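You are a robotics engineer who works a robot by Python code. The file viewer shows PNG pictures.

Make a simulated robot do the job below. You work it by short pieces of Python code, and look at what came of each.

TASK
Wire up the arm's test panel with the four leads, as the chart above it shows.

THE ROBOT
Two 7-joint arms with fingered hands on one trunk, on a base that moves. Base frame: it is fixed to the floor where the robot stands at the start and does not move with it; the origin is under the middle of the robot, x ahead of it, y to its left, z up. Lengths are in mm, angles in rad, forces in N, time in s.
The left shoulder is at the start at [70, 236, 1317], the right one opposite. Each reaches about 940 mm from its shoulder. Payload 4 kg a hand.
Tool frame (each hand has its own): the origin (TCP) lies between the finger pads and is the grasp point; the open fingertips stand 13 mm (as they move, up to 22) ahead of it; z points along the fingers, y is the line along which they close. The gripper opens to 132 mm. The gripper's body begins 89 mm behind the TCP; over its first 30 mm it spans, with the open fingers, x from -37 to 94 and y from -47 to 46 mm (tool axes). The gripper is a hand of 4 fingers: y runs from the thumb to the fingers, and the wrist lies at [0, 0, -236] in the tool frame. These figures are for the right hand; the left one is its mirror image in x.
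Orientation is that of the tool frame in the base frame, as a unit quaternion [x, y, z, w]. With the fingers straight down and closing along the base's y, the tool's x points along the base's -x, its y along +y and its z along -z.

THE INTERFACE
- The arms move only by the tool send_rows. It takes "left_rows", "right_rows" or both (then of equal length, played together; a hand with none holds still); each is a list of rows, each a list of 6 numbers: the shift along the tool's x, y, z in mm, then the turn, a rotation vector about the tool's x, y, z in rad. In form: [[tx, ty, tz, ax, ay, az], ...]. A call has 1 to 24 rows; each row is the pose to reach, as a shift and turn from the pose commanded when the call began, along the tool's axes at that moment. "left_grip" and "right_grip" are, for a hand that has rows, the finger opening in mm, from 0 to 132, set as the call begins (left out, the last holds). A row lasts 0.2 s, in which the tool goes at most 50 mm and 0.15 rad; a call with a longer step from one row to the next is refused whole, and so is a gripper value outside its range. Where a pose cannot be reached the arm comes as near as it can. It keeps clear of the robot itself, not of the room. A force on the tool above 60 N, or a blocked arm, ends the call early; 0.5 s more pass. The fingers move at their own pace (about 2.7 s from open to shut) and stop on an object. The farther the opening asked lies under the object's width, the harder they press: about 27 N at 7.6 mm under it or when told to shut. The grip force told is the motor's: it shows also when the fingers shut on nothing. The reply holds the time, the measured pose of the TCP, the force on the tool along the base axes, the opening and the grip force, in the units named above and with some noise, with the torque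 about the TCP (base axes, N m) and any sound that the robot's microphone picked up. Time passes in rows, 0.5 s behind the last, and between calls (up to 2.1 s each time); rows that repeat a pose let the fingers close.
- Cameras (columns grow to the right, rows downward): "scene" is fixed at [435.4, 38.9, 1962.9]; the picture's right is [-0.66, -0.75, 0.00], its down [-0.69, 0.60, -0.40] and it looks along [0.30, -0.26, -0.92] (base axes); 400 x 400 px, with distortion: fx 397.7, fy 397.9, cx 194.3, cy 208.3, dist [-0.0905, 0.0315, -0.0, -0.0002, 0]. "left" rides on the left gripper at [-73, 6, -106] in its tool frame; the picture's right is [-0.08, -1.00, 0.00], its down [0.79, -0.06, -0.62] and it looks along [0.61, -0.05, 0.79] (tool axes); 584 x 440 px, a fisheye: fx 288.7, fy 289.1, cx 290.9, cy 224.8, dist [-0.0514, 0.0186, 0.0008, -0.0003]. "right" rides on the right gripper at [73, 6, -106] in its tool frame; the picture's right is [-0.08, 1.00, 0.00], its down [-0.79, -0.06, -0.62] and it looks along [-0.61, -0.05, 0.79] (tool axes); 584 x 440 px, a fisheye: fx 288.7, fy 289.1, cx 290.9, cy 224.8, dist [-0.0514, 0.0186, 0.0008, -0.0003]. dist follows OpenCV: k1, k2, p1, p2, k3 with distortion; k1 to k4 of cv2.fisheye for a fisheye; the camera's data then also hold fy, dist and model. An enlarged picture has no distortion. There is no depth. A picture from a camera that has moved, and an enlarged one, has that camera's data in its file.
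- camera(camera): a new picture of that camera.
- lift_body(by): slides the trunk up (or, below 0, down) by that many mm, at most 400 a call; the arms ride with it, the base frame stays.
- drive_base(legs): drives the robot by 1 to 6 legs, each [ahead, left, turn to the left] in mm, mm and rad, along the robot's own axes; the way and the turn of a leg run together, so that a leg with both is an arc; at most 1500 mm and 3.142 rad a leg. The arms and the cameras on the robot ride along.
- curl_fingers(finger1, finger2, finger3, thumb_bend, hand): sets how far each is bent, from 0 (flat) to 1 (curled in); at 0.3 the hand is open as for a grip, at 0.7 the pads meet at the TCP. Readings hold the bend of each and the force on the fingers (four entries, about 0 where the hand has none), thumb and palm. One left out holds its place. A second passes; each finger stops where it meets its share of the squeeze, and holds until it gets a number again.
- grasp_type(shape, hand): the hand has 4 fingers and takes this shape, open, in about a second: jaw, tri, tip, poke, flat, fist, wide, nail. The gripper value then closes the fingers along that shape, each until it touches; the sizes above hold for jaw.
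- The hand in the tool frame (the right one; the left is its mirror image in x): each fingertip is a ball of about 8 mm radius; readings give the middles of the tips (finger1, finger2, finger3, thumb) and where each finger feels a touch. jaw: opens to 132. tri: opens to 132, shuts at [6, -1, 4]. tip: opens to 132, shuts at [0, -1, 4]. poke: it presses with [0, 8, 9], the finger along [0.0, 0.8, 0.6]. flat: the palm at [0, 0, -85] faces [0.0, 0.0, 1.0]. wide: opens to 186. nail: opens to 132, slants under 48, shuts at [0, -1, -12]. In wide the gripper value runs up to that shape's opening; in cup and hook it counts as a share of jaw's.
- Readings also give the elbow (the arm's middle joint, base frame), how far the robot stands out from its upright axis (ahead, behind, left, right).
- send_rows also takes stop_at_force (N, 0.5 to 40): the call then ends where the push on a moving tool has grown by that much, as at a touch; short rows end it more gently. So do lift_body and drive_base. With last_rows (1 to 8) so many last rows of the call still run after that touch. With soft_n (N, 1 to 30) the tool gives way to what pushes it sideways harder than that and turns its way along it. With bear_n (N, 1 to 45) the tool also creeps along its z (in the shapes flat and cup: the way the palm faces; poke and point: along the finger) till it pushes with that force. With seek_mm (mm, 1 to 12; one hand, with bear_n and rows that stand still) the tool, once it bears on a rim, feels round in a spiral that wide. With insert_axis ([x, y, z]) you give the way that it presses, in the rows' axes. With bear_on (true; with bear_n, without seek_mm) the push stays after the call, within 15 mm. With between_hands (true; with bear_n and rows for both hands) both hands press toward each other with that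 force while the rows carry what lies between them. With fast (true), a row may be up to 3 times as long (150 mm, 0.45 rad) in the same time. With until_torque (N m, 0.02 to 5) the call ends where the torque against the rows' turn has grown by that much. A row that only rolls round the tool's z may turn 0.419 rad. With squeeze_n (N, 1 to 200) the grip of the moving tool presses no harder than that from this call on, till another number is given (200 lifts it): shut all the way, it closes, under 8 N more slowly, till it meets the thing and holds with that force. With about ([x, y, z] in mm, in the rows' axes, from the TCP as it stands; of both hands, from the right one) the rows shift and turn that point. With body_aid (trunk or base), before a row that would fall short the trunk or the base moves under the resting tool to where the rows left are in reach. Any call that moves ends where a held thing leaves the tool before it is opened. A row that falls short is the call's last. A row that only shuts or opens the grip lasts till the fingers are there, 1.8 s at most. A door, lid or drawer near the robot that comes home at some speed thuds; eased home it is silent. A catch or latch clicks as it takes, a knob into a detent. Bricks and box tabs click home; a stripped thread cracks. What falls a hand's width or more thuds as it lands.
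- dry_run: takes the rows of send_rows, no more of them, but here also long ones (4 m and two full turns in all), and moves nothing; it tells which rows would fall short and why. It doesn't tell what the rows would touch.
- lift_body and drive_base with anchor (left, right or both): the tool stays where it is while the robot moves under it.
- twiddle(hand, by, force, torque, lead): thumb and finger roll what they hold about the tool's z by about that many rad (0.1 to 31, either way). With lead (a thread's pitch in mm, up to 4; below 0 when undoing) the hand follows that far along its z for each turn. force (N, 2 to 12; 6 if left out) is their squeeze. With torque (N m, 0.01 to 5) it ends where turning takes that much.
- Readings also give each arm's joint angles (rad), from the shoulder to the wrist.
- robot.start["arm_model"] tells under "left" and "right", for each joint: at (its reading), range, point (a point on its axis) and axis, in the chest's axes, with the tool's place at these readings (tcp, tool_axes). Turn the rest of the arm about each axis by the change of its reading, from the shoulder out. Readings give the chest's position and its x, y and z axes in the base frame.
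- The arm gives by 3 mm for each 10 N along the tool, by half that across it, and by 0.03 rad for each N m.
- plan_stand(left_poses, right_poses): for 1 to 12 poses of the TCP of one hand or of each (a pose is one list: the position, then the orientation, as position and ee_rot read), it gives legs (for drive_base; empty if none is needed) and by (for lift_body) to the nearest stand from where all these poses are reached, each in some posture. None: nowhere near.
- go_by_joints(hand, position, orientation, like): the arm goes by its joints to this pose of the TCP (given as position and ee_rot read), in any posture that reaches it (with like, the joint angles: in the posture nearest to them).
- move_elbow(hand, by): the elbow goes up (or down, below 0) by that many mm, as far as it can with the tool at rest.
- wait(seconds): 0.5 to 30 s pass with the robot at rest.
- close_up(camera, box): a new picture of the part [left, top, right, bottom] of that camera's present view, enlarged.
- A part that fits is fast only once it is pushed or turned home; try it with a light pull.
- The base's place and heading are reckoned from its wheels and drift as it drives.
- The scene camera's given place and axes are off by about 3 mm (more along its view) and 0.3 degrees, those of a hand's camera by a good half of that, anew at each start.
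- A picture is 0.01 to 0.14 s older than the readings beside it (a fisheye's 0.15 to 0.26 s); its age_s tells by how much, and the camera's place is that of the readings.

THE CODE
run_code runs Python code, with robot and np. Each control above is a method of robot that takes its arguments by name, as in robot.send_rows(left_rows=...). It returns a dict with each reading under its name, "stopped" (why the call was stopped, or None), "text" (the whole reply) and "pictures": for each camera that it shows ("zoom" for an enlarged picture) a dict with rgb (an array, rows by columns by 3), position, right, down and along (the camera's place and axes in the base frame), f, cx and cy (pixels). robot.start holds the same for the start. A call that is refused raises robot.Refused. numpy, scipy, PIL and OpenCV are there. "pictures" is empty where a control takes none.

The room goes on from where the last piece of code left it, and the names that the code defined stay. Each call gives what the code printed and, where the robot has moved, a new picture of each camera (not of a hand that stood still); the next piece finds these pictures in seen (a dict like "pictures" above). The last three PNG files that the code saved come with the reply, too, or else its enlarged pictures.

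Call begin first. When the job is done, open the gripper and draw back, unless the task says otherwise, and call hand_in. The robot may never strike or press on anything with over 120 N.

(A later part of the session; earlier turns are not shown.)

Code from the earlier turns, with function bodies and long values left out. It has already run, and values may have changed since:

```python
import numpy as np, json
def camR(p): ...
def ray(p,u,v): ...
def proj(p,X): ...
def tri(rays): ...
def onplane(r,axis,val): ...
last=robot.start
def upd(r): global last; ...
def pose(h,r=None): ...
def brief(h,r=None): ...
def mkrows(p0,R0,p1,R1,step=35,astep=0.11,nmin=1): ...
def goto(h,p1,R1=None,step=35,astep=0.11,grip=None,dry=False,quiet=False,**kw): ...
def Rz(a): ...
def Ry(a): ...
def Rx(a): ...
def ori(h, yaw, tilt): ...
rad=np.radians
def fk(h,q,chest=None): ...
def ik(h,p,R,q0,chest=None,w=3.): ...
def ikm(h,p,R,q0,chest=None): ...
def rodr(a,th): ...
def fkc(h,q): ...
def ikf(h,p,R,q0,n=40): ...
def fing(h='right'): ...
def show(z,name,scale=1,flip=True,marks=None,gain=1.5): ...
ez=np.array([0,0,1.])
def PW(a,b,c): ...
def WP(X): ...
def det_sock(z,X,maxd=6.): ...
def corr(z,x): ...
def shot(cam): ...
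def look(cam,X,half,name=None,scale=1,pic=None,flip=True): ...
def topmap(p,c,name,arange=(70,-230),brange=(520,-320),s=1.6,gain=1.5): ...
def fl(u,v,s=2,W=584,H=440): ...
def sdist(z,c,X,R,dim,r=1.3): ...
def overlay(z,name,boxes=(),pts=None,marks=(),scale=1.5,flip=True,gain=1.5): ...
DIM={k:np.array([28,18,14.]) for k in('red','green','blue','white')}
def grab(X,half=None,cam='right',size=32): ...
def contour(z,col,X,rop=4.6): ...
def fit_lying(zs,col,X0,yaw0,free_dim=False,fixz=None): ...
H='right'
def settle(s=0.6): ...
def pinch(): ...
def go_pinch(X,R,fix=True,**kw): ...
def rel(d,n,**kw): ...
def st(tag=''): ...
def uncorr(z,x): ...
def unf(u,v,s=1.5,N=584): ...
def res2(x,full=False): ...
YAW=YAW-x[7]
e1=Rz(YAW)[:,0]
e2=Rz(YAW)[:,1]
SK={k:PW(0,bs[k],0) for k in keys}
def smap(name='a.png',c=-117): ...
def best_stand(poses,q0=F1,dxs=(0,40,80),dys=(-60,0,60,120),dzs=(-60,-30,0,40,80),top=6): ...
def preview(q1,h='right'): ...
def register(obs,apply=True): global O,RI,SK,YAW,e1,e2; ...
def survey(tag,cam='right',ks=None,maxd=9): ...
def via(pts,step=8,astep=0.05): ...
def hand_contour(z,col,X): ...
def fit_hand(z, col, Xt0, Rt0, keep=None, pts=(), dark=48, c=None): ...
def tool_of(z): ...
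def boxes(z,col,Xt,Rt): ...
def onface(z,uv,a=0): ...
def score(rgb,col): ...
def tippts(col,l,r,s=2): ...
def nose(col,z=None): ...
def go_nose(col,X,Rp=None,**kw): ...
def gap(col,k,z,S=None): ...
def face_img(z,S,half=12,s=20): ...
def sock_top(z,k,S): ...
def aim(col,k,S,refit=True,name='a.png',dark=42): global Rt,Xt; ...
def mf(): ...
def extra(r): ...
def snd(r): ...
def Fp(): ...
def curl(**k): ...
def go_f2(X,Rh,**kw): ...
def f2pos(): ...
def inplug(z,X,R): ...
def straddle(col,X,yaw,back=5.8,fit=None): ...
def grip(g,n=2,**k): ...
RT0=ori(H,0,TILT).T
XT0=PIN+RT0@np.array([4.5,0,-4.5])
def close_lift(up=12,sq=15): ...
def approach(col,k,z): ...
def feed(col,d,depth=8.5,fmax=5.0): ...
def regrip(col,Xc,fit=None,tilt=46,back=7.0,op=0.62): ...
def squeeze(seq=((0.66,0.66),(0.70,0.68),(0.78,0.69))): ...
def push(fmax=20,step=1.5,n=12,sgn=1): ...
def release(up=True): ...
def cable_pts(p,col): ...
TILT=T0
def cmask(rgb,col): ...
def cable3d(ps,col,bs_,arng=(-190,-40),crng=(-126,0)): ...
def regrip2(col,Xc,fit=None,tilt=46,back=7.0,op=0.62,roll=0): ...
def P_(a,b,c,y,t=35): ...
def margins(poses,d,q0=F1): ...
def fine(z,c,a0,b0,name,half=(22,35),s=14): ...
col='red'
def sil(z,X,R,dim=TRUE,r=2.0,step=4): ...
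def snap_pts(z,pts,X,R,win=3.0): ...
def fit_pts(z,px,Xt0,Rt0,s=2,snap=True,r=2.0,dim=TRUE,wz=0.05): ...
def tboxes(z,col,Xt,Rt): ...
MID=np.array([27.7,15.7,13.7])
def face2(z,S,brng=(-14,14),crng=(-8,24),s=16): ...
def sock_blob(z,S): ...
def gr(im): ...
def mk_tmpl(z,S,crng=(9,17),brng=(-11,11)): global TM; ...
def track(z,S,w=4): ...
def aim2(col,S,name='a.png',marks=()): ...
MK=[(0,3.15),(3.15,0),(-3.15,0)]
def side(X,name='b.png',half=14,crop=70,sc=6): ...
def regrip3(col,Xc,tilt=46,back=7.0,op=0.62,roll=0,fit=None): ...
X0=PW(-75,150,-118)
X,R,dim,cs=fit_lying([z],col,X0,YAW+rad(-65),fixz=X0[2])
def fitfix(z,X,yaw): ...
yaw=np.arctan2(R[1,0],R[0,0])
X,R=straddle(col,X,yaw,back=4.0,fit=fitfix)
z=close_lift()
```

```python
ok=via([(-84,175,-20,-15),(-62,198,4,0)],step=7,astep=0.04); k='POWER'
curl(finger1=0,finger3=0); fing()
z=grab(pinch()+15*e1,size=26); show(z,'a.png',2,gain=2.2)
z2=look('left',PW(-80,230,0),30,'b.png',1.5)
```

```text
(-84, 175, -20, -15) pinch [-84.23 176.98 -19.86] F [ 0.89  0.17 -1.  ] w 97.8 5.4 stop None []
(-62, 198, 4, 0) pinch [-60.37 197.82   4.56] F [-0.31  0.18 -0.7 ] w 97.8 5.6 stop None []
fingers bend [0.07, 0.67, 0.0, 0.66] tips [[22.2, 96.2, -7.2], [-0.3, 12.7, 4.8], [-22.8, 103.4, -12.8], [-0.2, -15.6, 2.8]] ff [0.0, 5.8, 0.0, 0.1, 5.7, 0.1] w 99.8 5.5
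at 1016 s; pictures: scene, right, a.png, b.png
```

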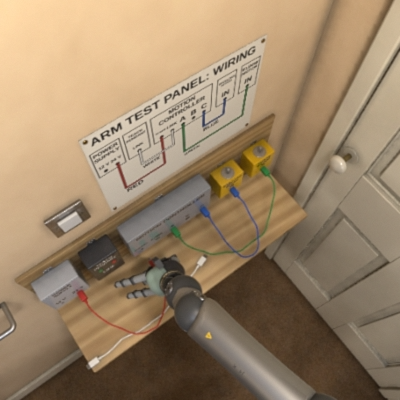

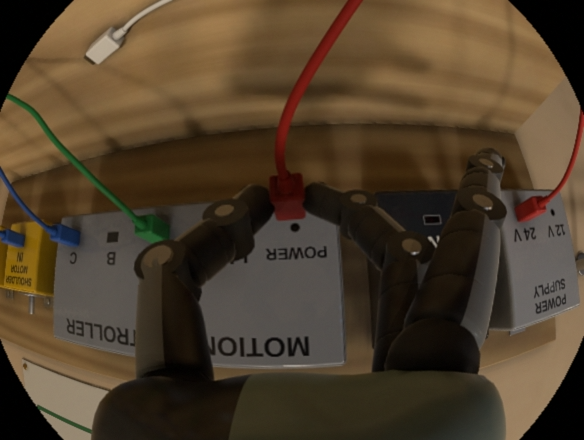

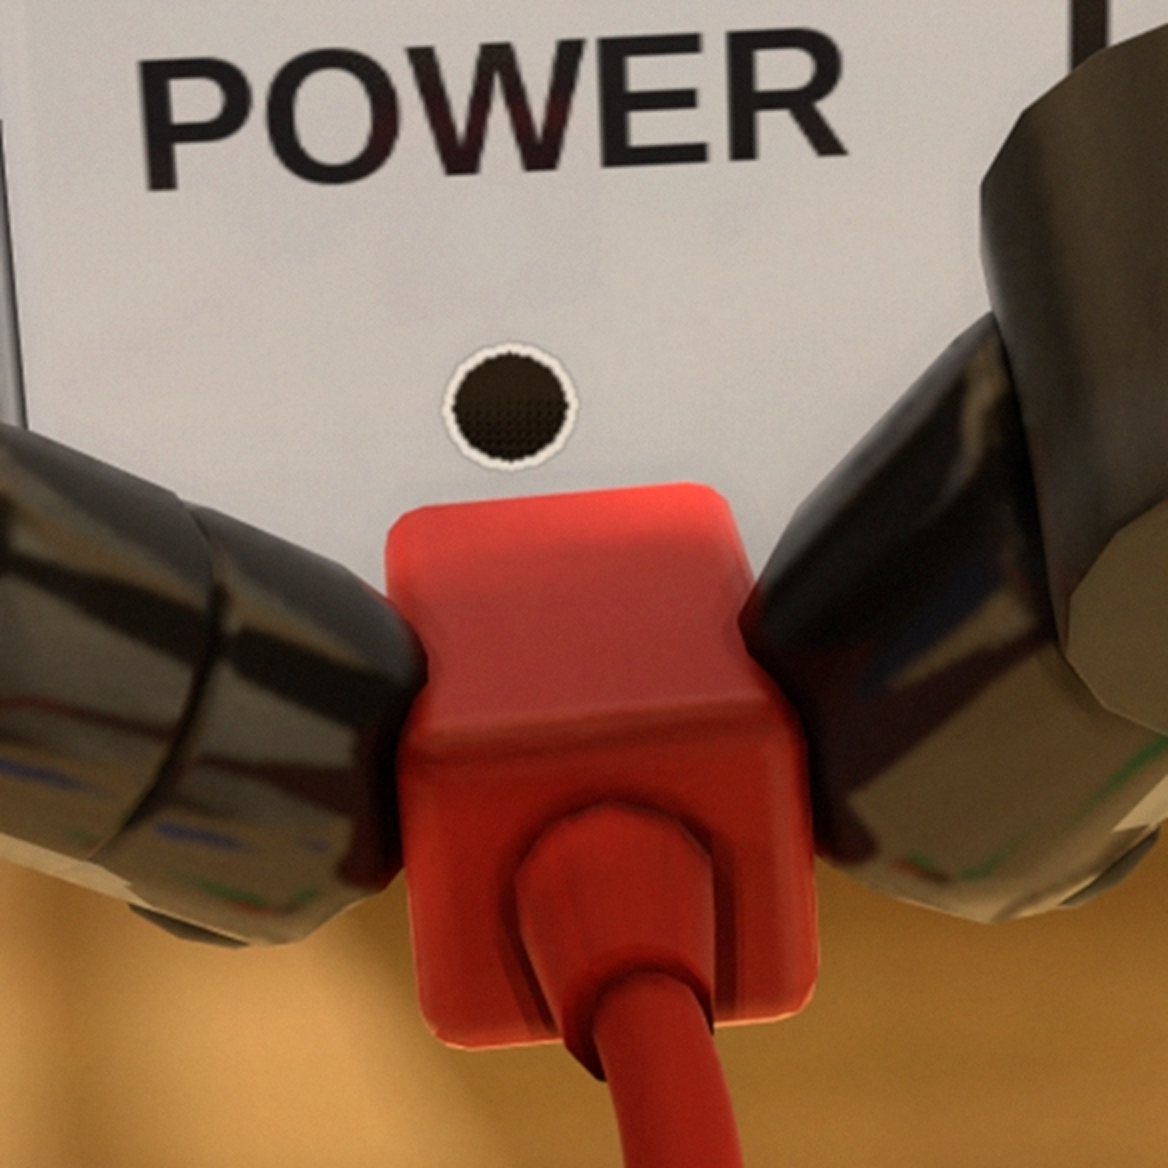

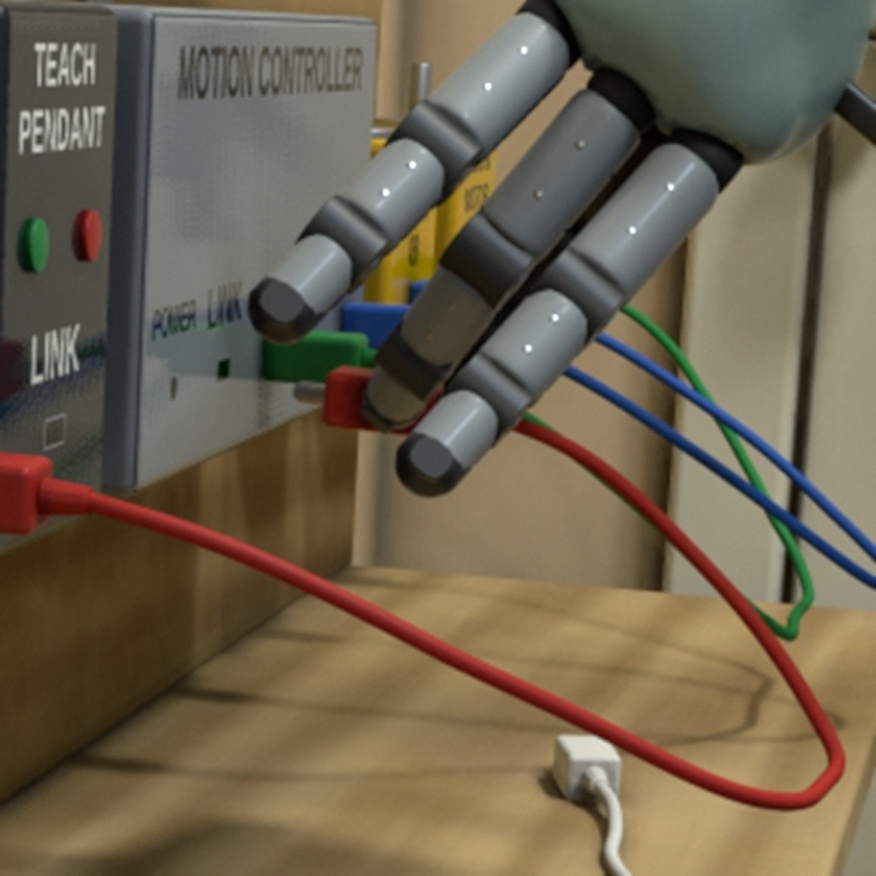

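```python
px=[(430,507),(550,494),(680,483),(385,550),(386,585),(730,515),(745,562),(409,910),(419,1000),(470,1050),(545,1044),(730,1025),(780,1018),(816,880),(820,960)]
Xt,Rt,c=fit_pts(z,px,XT0,RT0,r=1.7,dim=MID)
rel(-2*ez-4*e1,3)
z=grab(pinch()+22*e1+8*ez,size=27); S_=sock_blob(z,SK[k]); mk_tmpl(z,S_)
go_nose(col,S_-18*e1,step=6); z,S_,d=aim2(col,S_,marks=MK)
rel((-9-d[0])*e1-d[1]*e2+(0.3-d[2])*ez,6); z,S_,d=aim2(col,S_,marks=MK)
rel((-4-d[0])*e1-d[1]*e2+(0.3-d[2])*ez,6); z,S_,d=aim2(col,S_,marks=MK)
z2=side(SK[k]-10*e1)
```

```text
pinch in plug [-4.27  0.56  4.5 ] rpy vs nominal [-1.52 -1.    0.39] res [ 0.01  0.02 -0.   -0.19 -0.06 -0.09 -0.07  0.06  0.07  0.01  0.06 -0.01 -0.06  0.06  0.04]
blob [ -0.   197.83   0.5 ] size 6.6875 6.5625 area 32.5546875
socket [ -0.   196.83  -0.5 ] ncc 0.98 nose-socket [-20.45   0.41   1.59] rpy [0.37 0.19 0.28]
socket [ -0.   197.39  -0.31] ncc 0.95 nose-socket [-10.01  -0.02   0.08] rpy [0.38 0.2  0.38]
socket [ -0.   197.52   0.38] ncc 0.92 nose-socket [-3.69 -0.58  0.14] rpy [0.33 0.18 0.24]
px per mm along -a, b, c [array([15.1,  1.1]), array([-4. ,  1.6]), array([  0.6, -15.6])]
at 1024 s; pictures: scene, right, a.png, b.png
```

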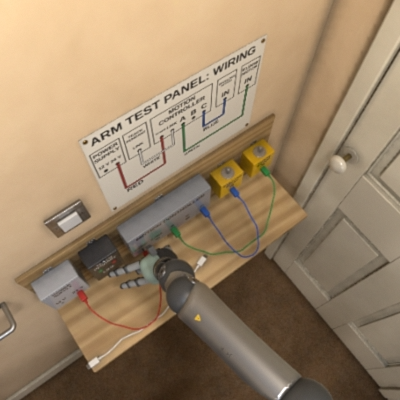

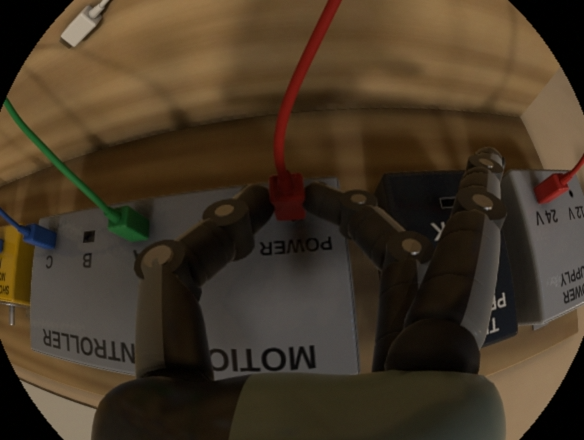

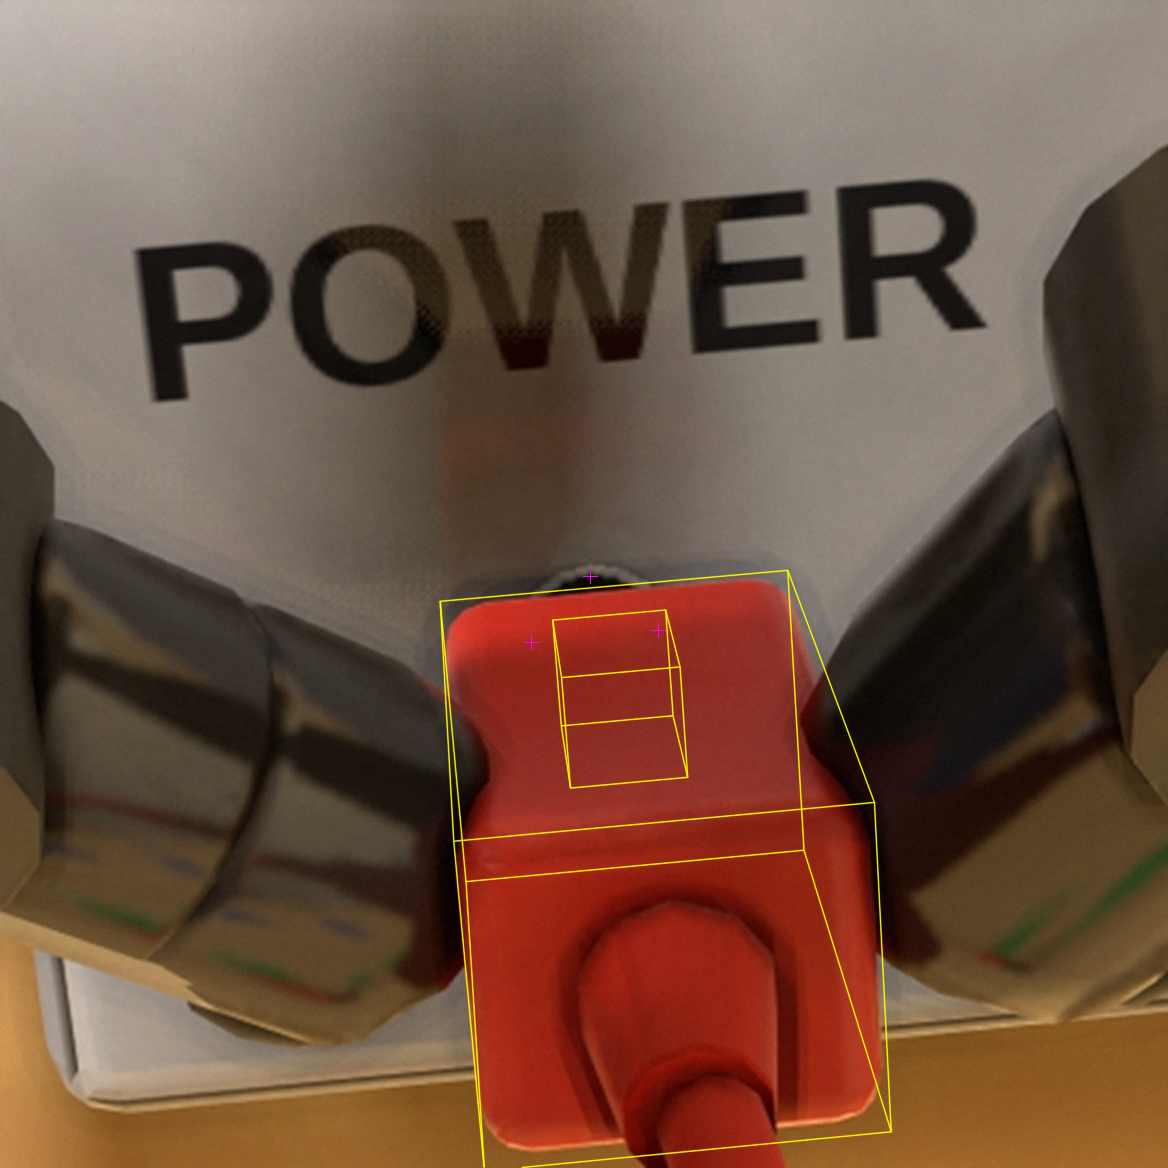

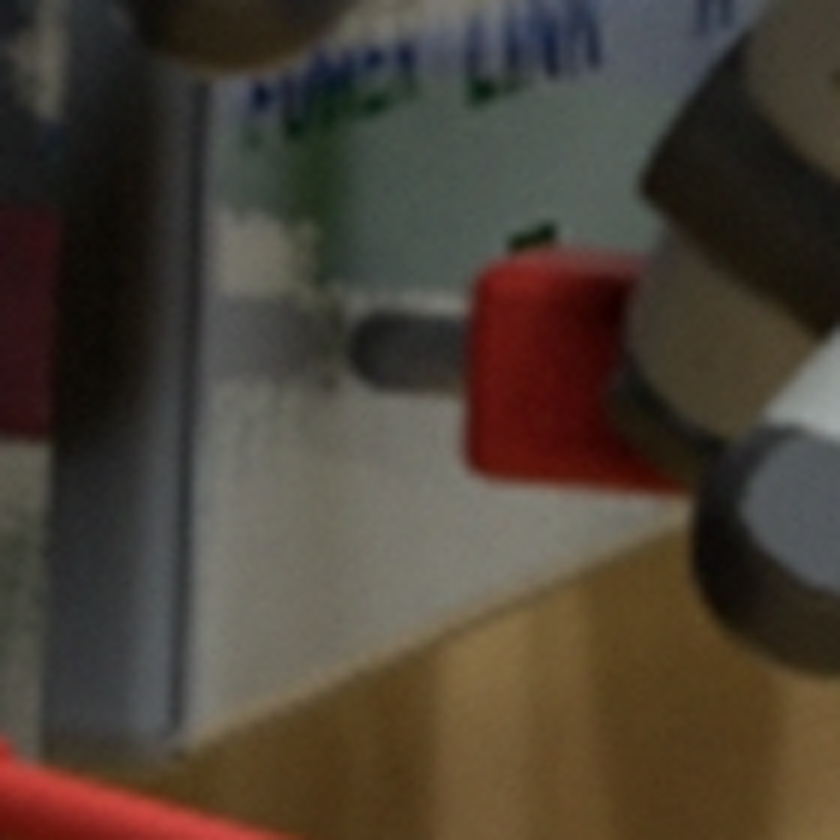

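```python
rel(0.6*e2+0.3*ez,2); z,S_,d=aim2(col,S_,marks=MK)
z=feed(col,np.array([-1.5,d[1],d[2]-0.6]),depth=6.5)
z2=side(SK[k]-10*e1); fing()
```

```text
socket [ -0.   196.89  -1.31] ncc 0.91 nose-socket [-2.61  0.34  0.03] rpy [0.33 0.19 0.24]
[  0.84 197.63  -0.53] [-3.29 -0.16  0.48] []
    [-26.43 198.64   4.76] [-5.34 -0.13  0.61] [0.1, 6.7, 0.1, 0.0, 6.6, 0.0] []
      nose [  1.17 198.2    0.11]
px per mm along -a, b, c [array([15.1,  1.1]), array([-4. ,  1.6]), array([  0.6, -15.6])]
fingers bend [0.08, 0.67, 0.0, 0.66] tips [[22.6, 95.1, -5.8], [-0.3, 12.7, 4.8], [-22.8, 103.4, -12.8], [-0.2, -15.6, 2.8]] ff [0.0, 6.6, 0.0, 0.0, 6.7, 0.0] w 98.7 6.7
at 1030 s; pictures: scene, right, a.png, b.png
```

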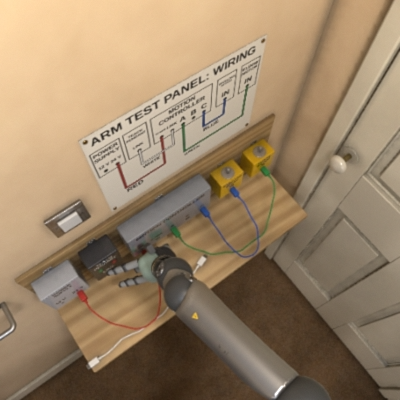

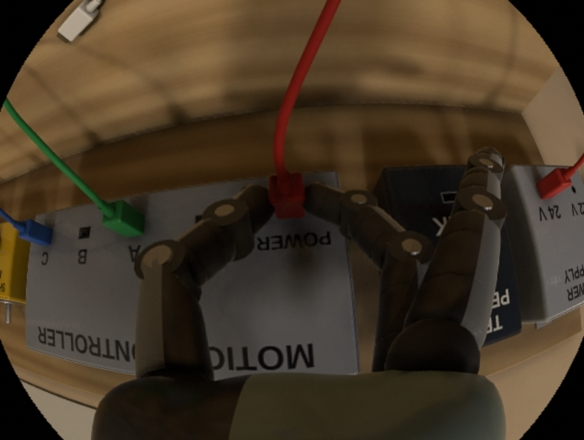

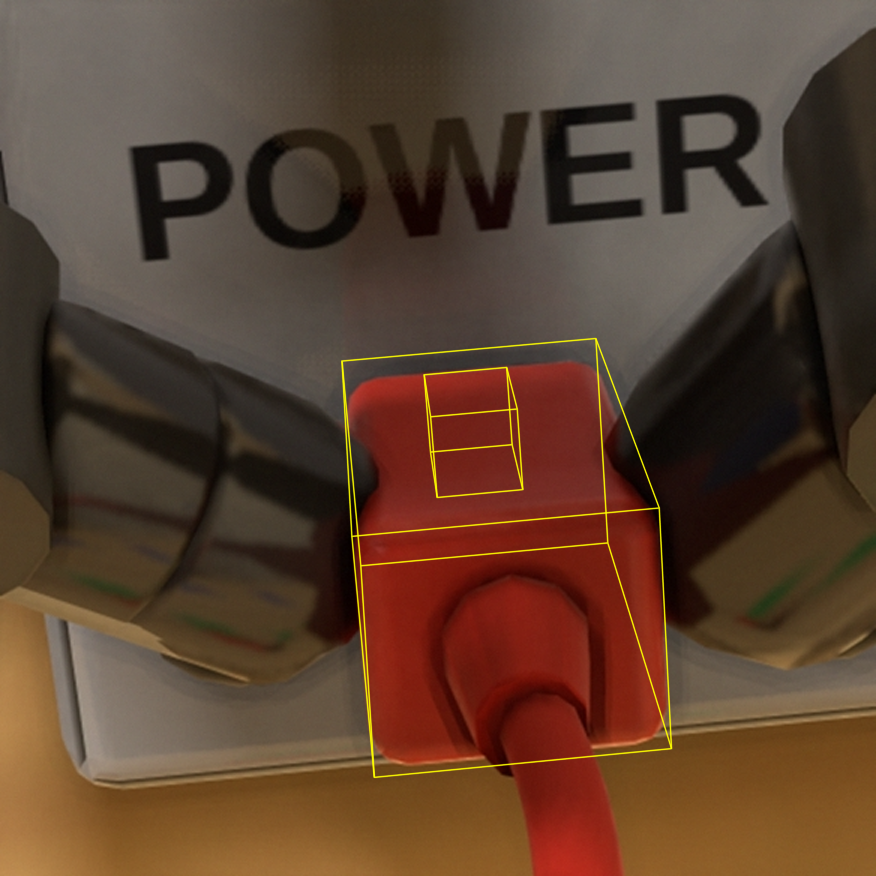

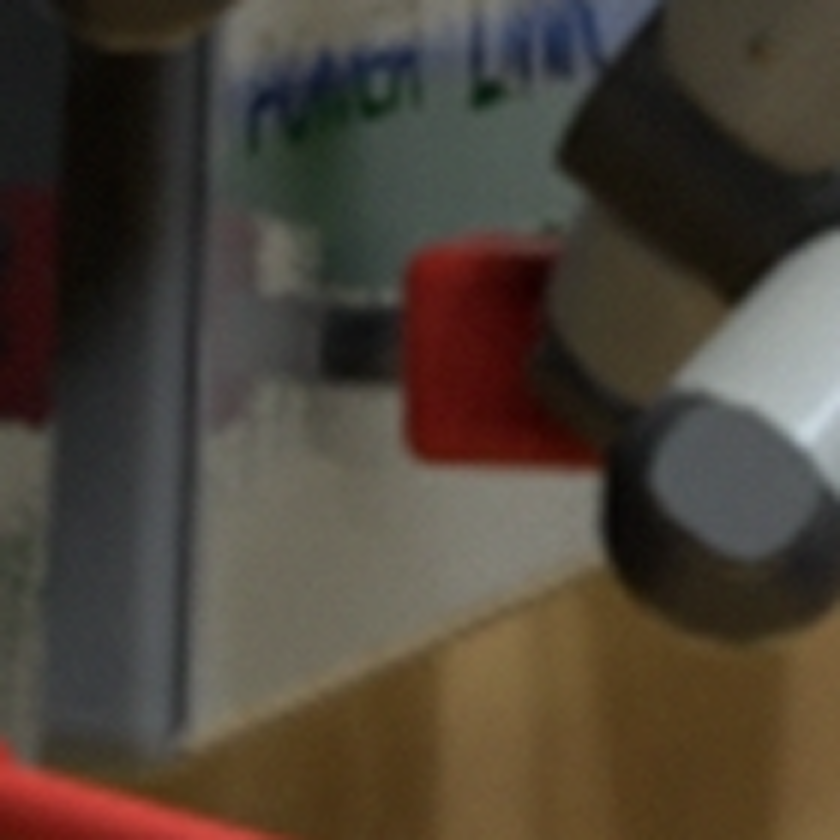

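```python
rel(-1.0*ez+0.8*e1,3); settle(); print(WP(pinch()),Fp())
for i in range(3):
    rel(1.2*e1,3); settle(); print(WP(pinch()),Fp(),last['right_finger forces'])
    if -Fp()[0]>6.3: break
z=grab(pinch()+14*e1,size=26); overlay(z,'a.png',boxes(z,col,Xt,Rt),scale=1.5)
z2=side(SK[k]-10*e1)
```

```text
[-25.35 199.03   3.97] [-5.53 -0.26  0.43]
[-23.58 198.26   1.77] [-6.54 -0.37  0.74] [0.0, 6.9, 0.1, 0.0, 6.8, 0.0]
px per mm along -a, b, c [array([15.1,  1.1]), array([-4. ,  1.6]), array([  0.6, -15.6])]
at 1033 s; pictures: scene, a.png, b.png
```

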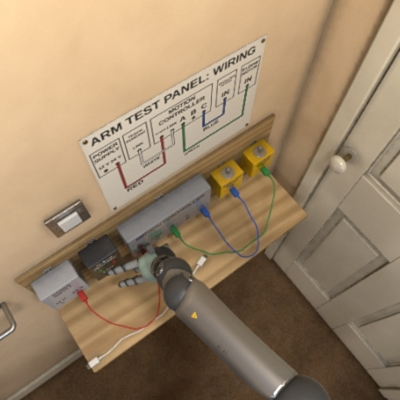

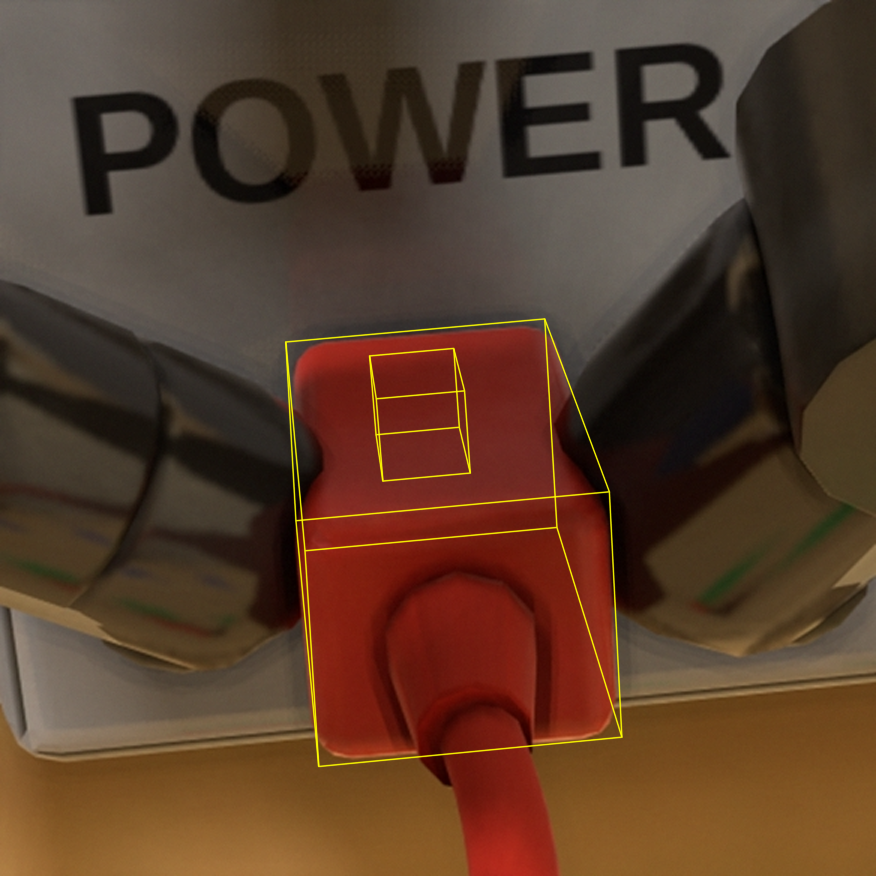

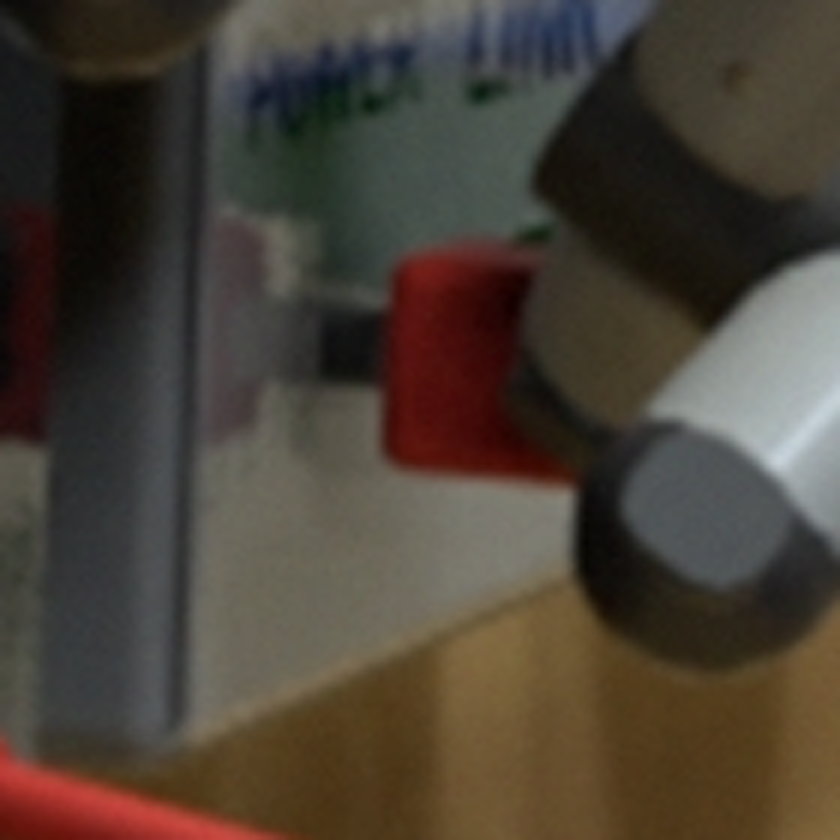

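```python
for i in range(2):
    rel(1.3*e1,3); settle(); print(WP(pinch()),Fp(),last['right_finger forces'])
z2=side(SK[k]-10*e1)
z=grab(pinch()+14*e1,size=26); overlay(z,'a.png',boxes(z,col,Xt,Rt),scale=1.5)
```

```text
[-23.57 198.17   2.87] [-6.63  0.61  0.58] [0.0, 7.0, 0.0, 0.0, 6.6, 0.0]
[-21.68 198.32   3.56] [-6.55  0.23  0.95] [0.0, 6.9, 0.1, 0.0, 6.6, 0.1]
px per mm along -a, b, c [array([15.1,  1.1]), array([-4. ,  1.6]), array([  0.6, -15.6])]
at 1037 s; pictures: scene, b.png, a.png
```

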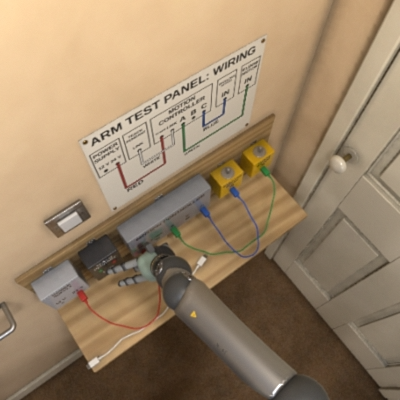

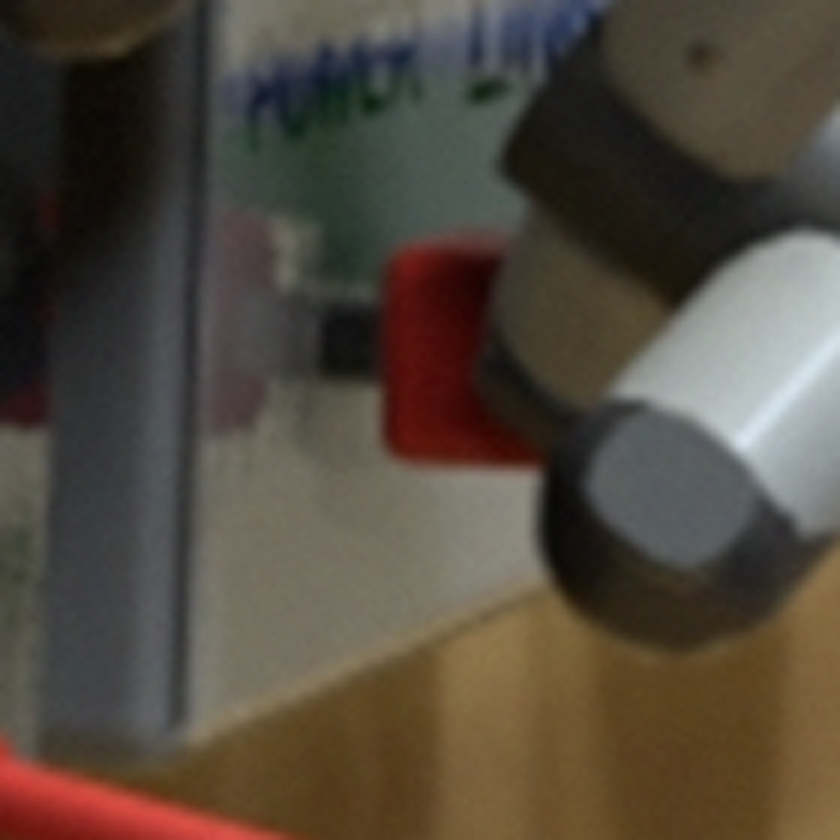

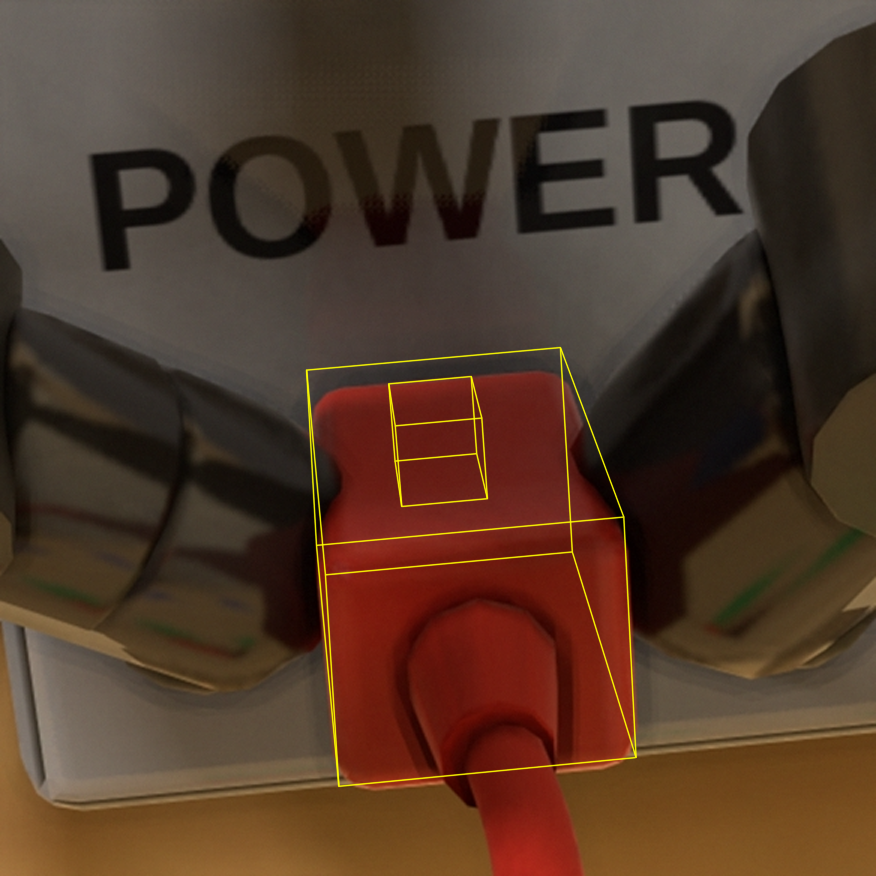

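```python
Xq,q=regrip3(col,PW(-19.2,197.4,0),back=6.5)
z2=side(SK[k]-10*e1); fing()
```

```text
[-22.09 198.48   3.97] [-3.11  0.27 -0.35] [0.1, 6.6, 0.1, 0.1, 6.5, 0.1] []
    [-23.47 198.37   3.78] [-0.97 -0.23 -0.87] [0.1, 6.0, 0.0, 0.0, 6.4, 0.0] []
fingers bend [0.07, 0.62, 0.0, 0.62] tips [[22.4, 96.0, -6.3], [0.3, 21.2, 4.0], [-22.8, 103.4, -12.8], [0.1, -22.7, 2.9]] ff [0.0, 0.1, 0.0, 0.0, 0.0, 0.0] w 106.3 0.0
px per mm along -a, b, c [array([15.1,  1.1]), array([-4. ,  1.6]), array([  0.6, -15.6])]
 pinch [-28.03 196.52   1.71] F [-0.23  0.38  0.3 ] w 106.9 0.0 stop None []
red abc [ -3.96 194.96  -2.88] yaw -11.2 dim [27.7 15.7 13.7] inl 0.59 off [0.02 0.02]
pinch in plug [-24.01   1.12   5.75]
px per mm along -a, b, c [array([15.1,  1.1]), array([-4. ,  1.6]), array([  0.6, -15.6])]
fingers bend [0.04, 0.62, 0.0, 0.62] tips [[23.6, 99.3, -8.4], [0.3, 21.2, 4.0], [-22.8, 103.4, -12.8], [0.1, -22.7, 2.9]] ff [0.0, 0.0, 0.0, 0.0, 0.0, 0.0] w 109.7 0.0
at 1045 s; pictures: scene, right, c.png, a.png, b.png
```

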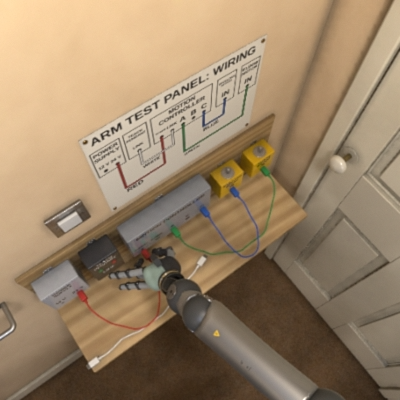

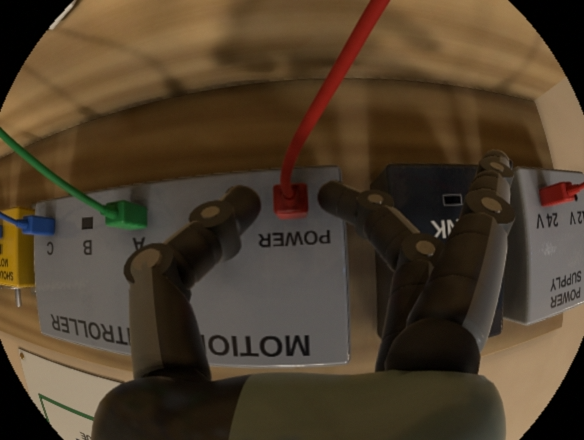

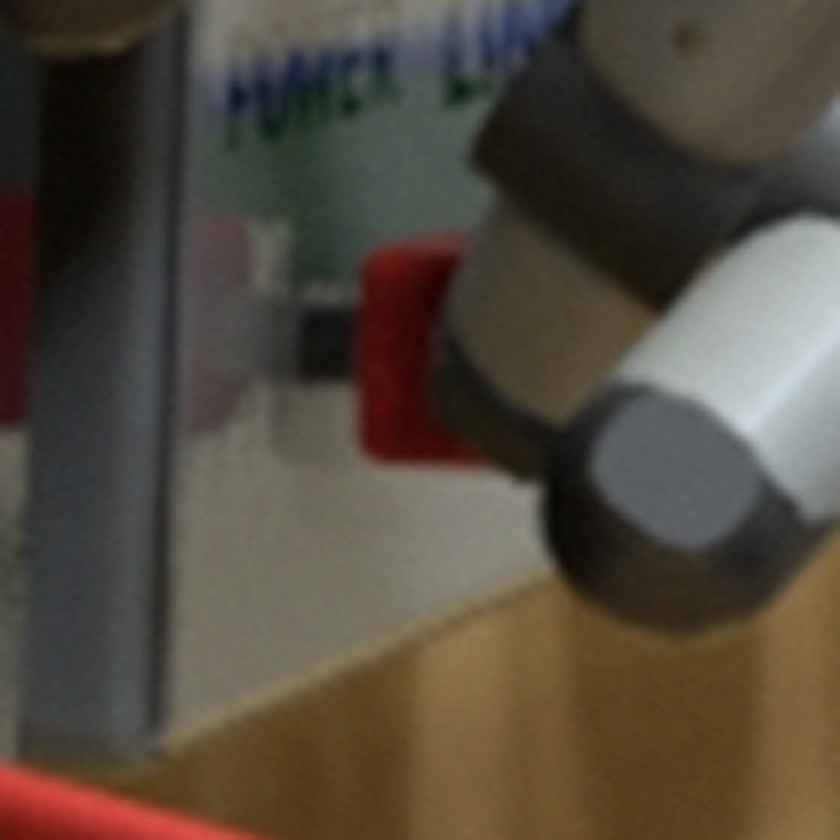

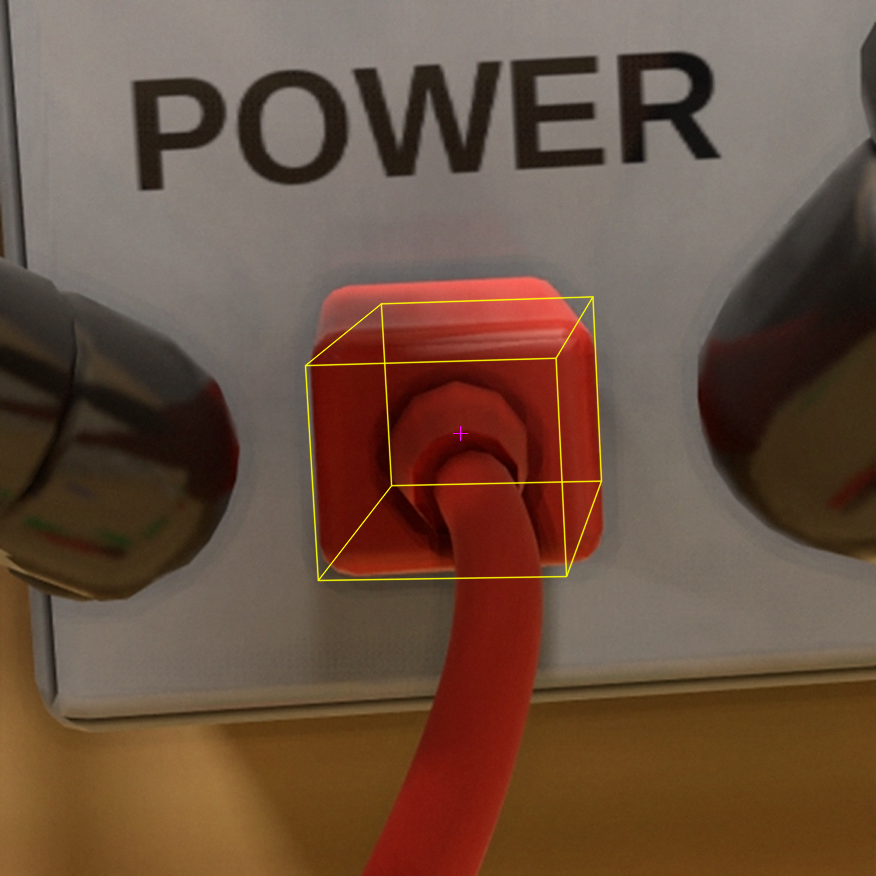

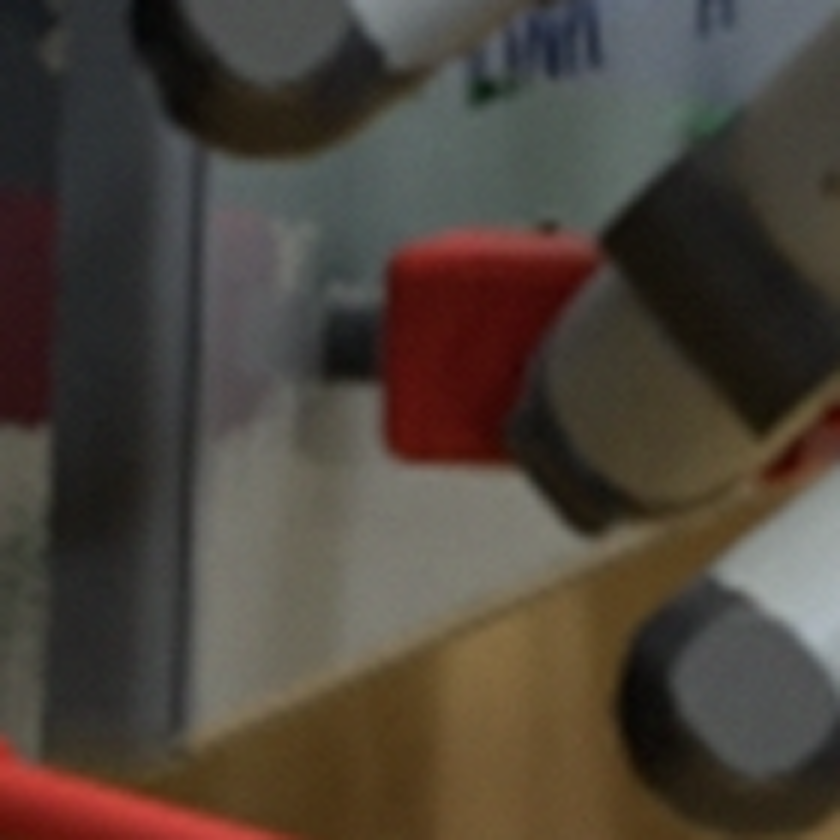

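```python
rel(0.7*e2+2.0*e1-0.4*ez,3); settle(); st()
grip(22,squeeze_n=200); grip(0,squeeze_n=200); curl(finger1=0,finger3=0); settle(); fing(); st(); print(Fp(), last['right_touch'])
res=push(22,1.6,14); print(res)
z2=side(SK[k]-10*e1); z2=look('left',SK[k]-20*e1+20*ez,14,'a.png',1.5)
```

```text
pinch [-25.19 197.44   0.21] F [-0.09 -0.11 -0.4 ] w 110.0 0.0 stop None []
tip bend [0.01, 0.63, 0.01, 0.63] tips [[23.6, 101.2, -11.1], [0.1, 18.8, 4.5], [-22.9, 103.1, -11.4], [0.3, -20.1, 3.2]] ff [0.1, 0.1, 0.0, 0.1, 0.0, 0.0] w 22.7 0.0
tip bend [0.2, 0.68, 0.18, 0.66] tips [[23.3, 83.5, 1.1], [-0.7, 12.1, 4.4], [-22.7, 85.8, 0.6], [0.5, -15.5, 3.1]] ff [0.0, 23.9, 0.0, 0.0, 23.6, 0.0] w 13.0 26.8
fingers bend [0.03, 0.68, 0.05, 0.66] tips [[23.1, 99.5, -9.2], [-0.7, 12.1, 4.4], [-22.8, 98.4, -8.8], [0.5, -15.5, 3.1]] ff [0.1, 23.9, 0.0, 0.0, 23.4, 0.0] w 101.6 23.8
 pinch [-24.8  197.57   0.41] F [ 2.41  1.19 -0.2 ] w 101.6 23.8 stop None []
[2.67 0.55 0.22] [None, [0.1, 8.7, 4.3], None, [0.1, -7.3, 2.7]]
    [-24.8  198.81  -0.09] [-0.89 -0.19 -0.8 ] [0.0, 24.2, 0.0, 0.0, 25.0, 0.1] []
    [-24.29 198.74   0.1 ] [-7.05 -0.28 -0.01] [0.1, 24.7, 0.0, 0.0, 25.6, 0.1] []
    [-22.82 197.75  -0.3 ] [-8.98  0.02 -0.19] [0.0, 25.4, 0.0, 0.0, 25.6, 0.0] []
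    [-21.82 197.83   0.2 ] [-10.81  -0.38  -0.17] [0.0, 25.5, 0.1, 0.0, 26.4, 0.0] []
    [-21.17 198.49   0.6 ] [-9.22 -0.26 -0.14] [0.0, 25.6, 0.0, 0.0, 26.0, 0.0] []
    [-18.14 199.42  -0.4 ] [-8.93 -0.84  0.14] [0.0, 25.6, 0.0, 0.0, 26.2, 0.1] ['heard: snap']
snap
px per mm along -a, b, c [array([15.1,  1.1]), array([-4. ,  1.6]), array([  0.6, -15.6])]
at 1057 s; pictures: scene, right, b.png, a.png
```

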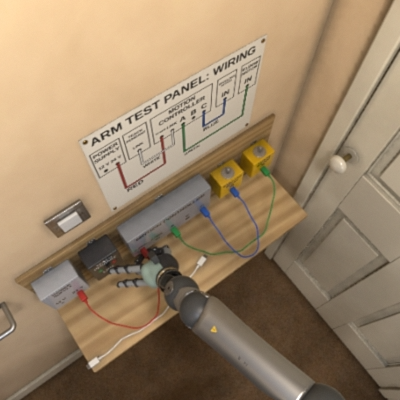

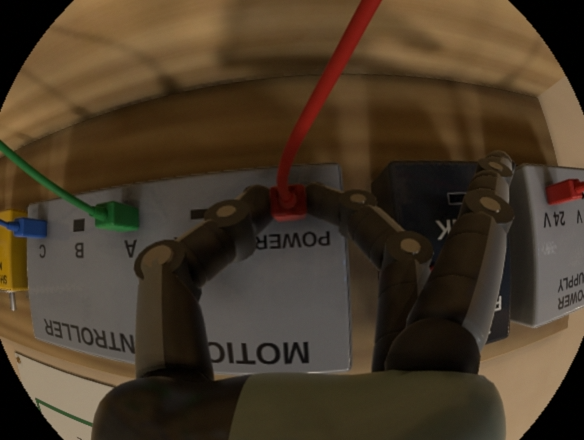

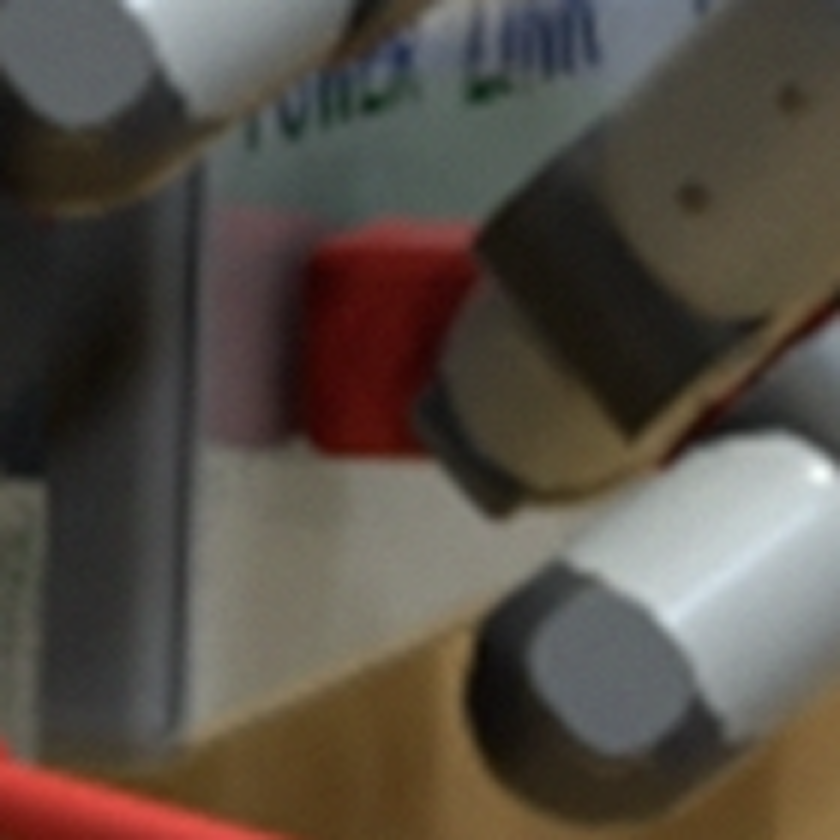

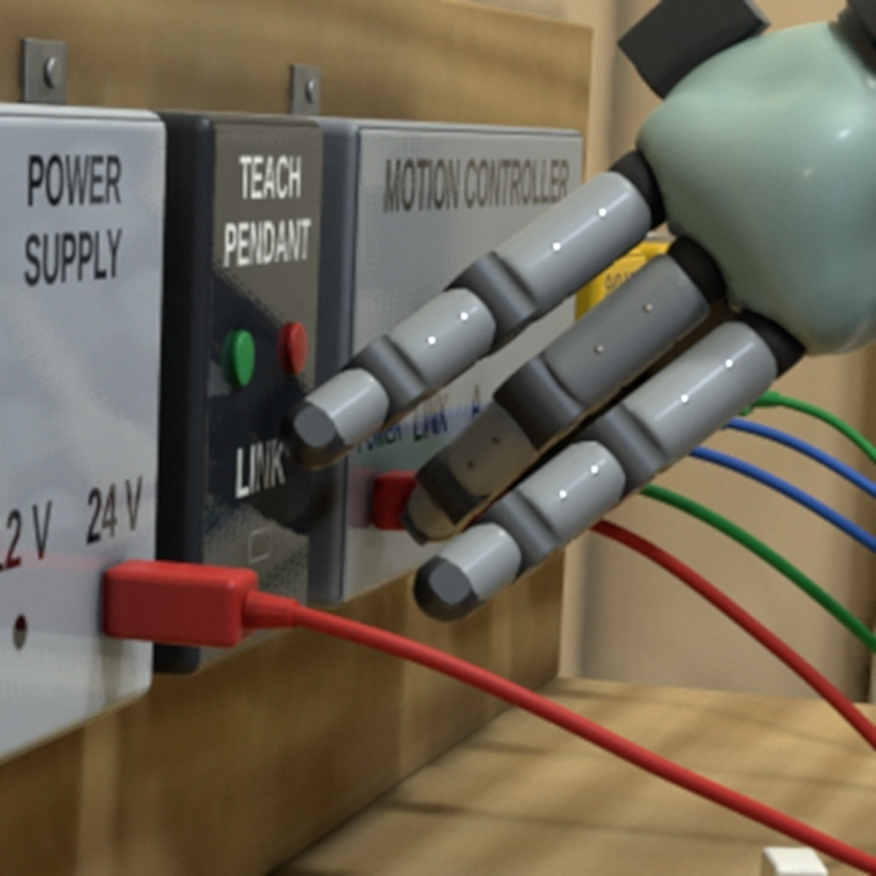

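```python
push(3.0,1.8,12,sgn=-1); push(14,2.0,10); release()
z2=side(SK[k]-10*e1,'b.png')
via([(-90,170,60,0)]); pA=shot('right')
via([(-130,130,40,-25)]); settle(); pB=shot('right'); show(pB,'a.png',1.5); smap('c.png');
```

```text
[-18.32 199.31  -0.3 ] [-5.78 -0.14 -0.36] [0.0, 25.6, 0.0, 0.0, 25.7, 0.0] []
    [-18.43 199.41  -0.3 ] [-3.67 -0.77 -0.12] [0.0, 25.2, 0.0, 0.0, 25.9, 0.0] []
    [-17.95 198.57   0.01] [ 1.21 -0.36 -0.32] [0.0, 24.6, 0.1, 0.1, 24.6, 0.1] []
    [-18.25 198.64  -0.48] [ 6.12 -0.21  0.09] [0.0, 24.0, 0.0, 0.0, 23.9, 0.0] []
    [-18.15 198.54  -0.39] [ 3.65 -0.3  -0.13] [0.0, 24.2, 0.0, 0.0, 24.0, 0.0] []
    [-17.73 198.27  -0.2 ] [-2.36  0.96  0.13] [0.0, 25.0, 0.0, 0.1, 24.0, 0.0] []
    [-19.46 198.43  -1.4 ] [-6.24  0.27 -0.1 ] [0.0, 25.3, 0.1, 0.0, 24.8, 0.0] []
    [-19.06 198.46  -1.3 ] [-9.15  0.44  0.08] [0.1, 25.2, 0.0, 0.1, 25.2, 0.0] []
    [-17.57 197.27  -0.11] [-13.6   -0.26   0.04] [0.1, 25.3, 0.0, 0.0, 26.2, 0.0] []
    [-17.18 197.32  -0.12] [-18.11  -2.26   0.07] [0.0, 26.1, 0.1, 0.0, 28.4, 0.0] []
    [-17.55 197.18  -0.2 ] [-11.79  -0.82  -0.19] [0.0, 26.1, 0.0, 0.0, 26.7, 0.0] []
    [-18.19 197.74  -1.  ] [-2.67  0.98 -0.13] [0.0, 26.1, 0.1, 0.0, 24.7, 0.0] []
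tip bend [0.03, 0.61, 0.01, 0.61] tips [[23.1, 101.2, -10.8], [-0.3, 23.1, 4.8], [-23.3, 101.6, -12.2], [0.8, -25.0, 4.2]] ff [0.0, 0.0, 0.1, 0.0, 0.0, 0.0] w 29.6 0.1
 pinch [-18.49 196.61   0.01] F [ 0.61 -0.05  0.2 ] w 29.6 0.1 stop None []
 pinch [-38.   198.38  27.91] F [-0.19 -0.12  0.7 ] w 29.6 0.1 stop None []
px per mm along -a, b, c [array([15.1,  1.1]), array([-4. ,  1.6]), array([  0.6, -15.6])]
(-90, 170, 60, 0) pinch [-89.12 166.87  60.05] F [ 0.02 -0.2   0.2 ] w 29.6 0.1 stop None []
(-130, 130, 40, -25) pinch [-132.62  131.78   40.83] F [-0.64  0.45  0.  ] w 29.6 0.0 stop None []
at 1078 s; pictures: scene, right, b.png, a.png, c.png
```

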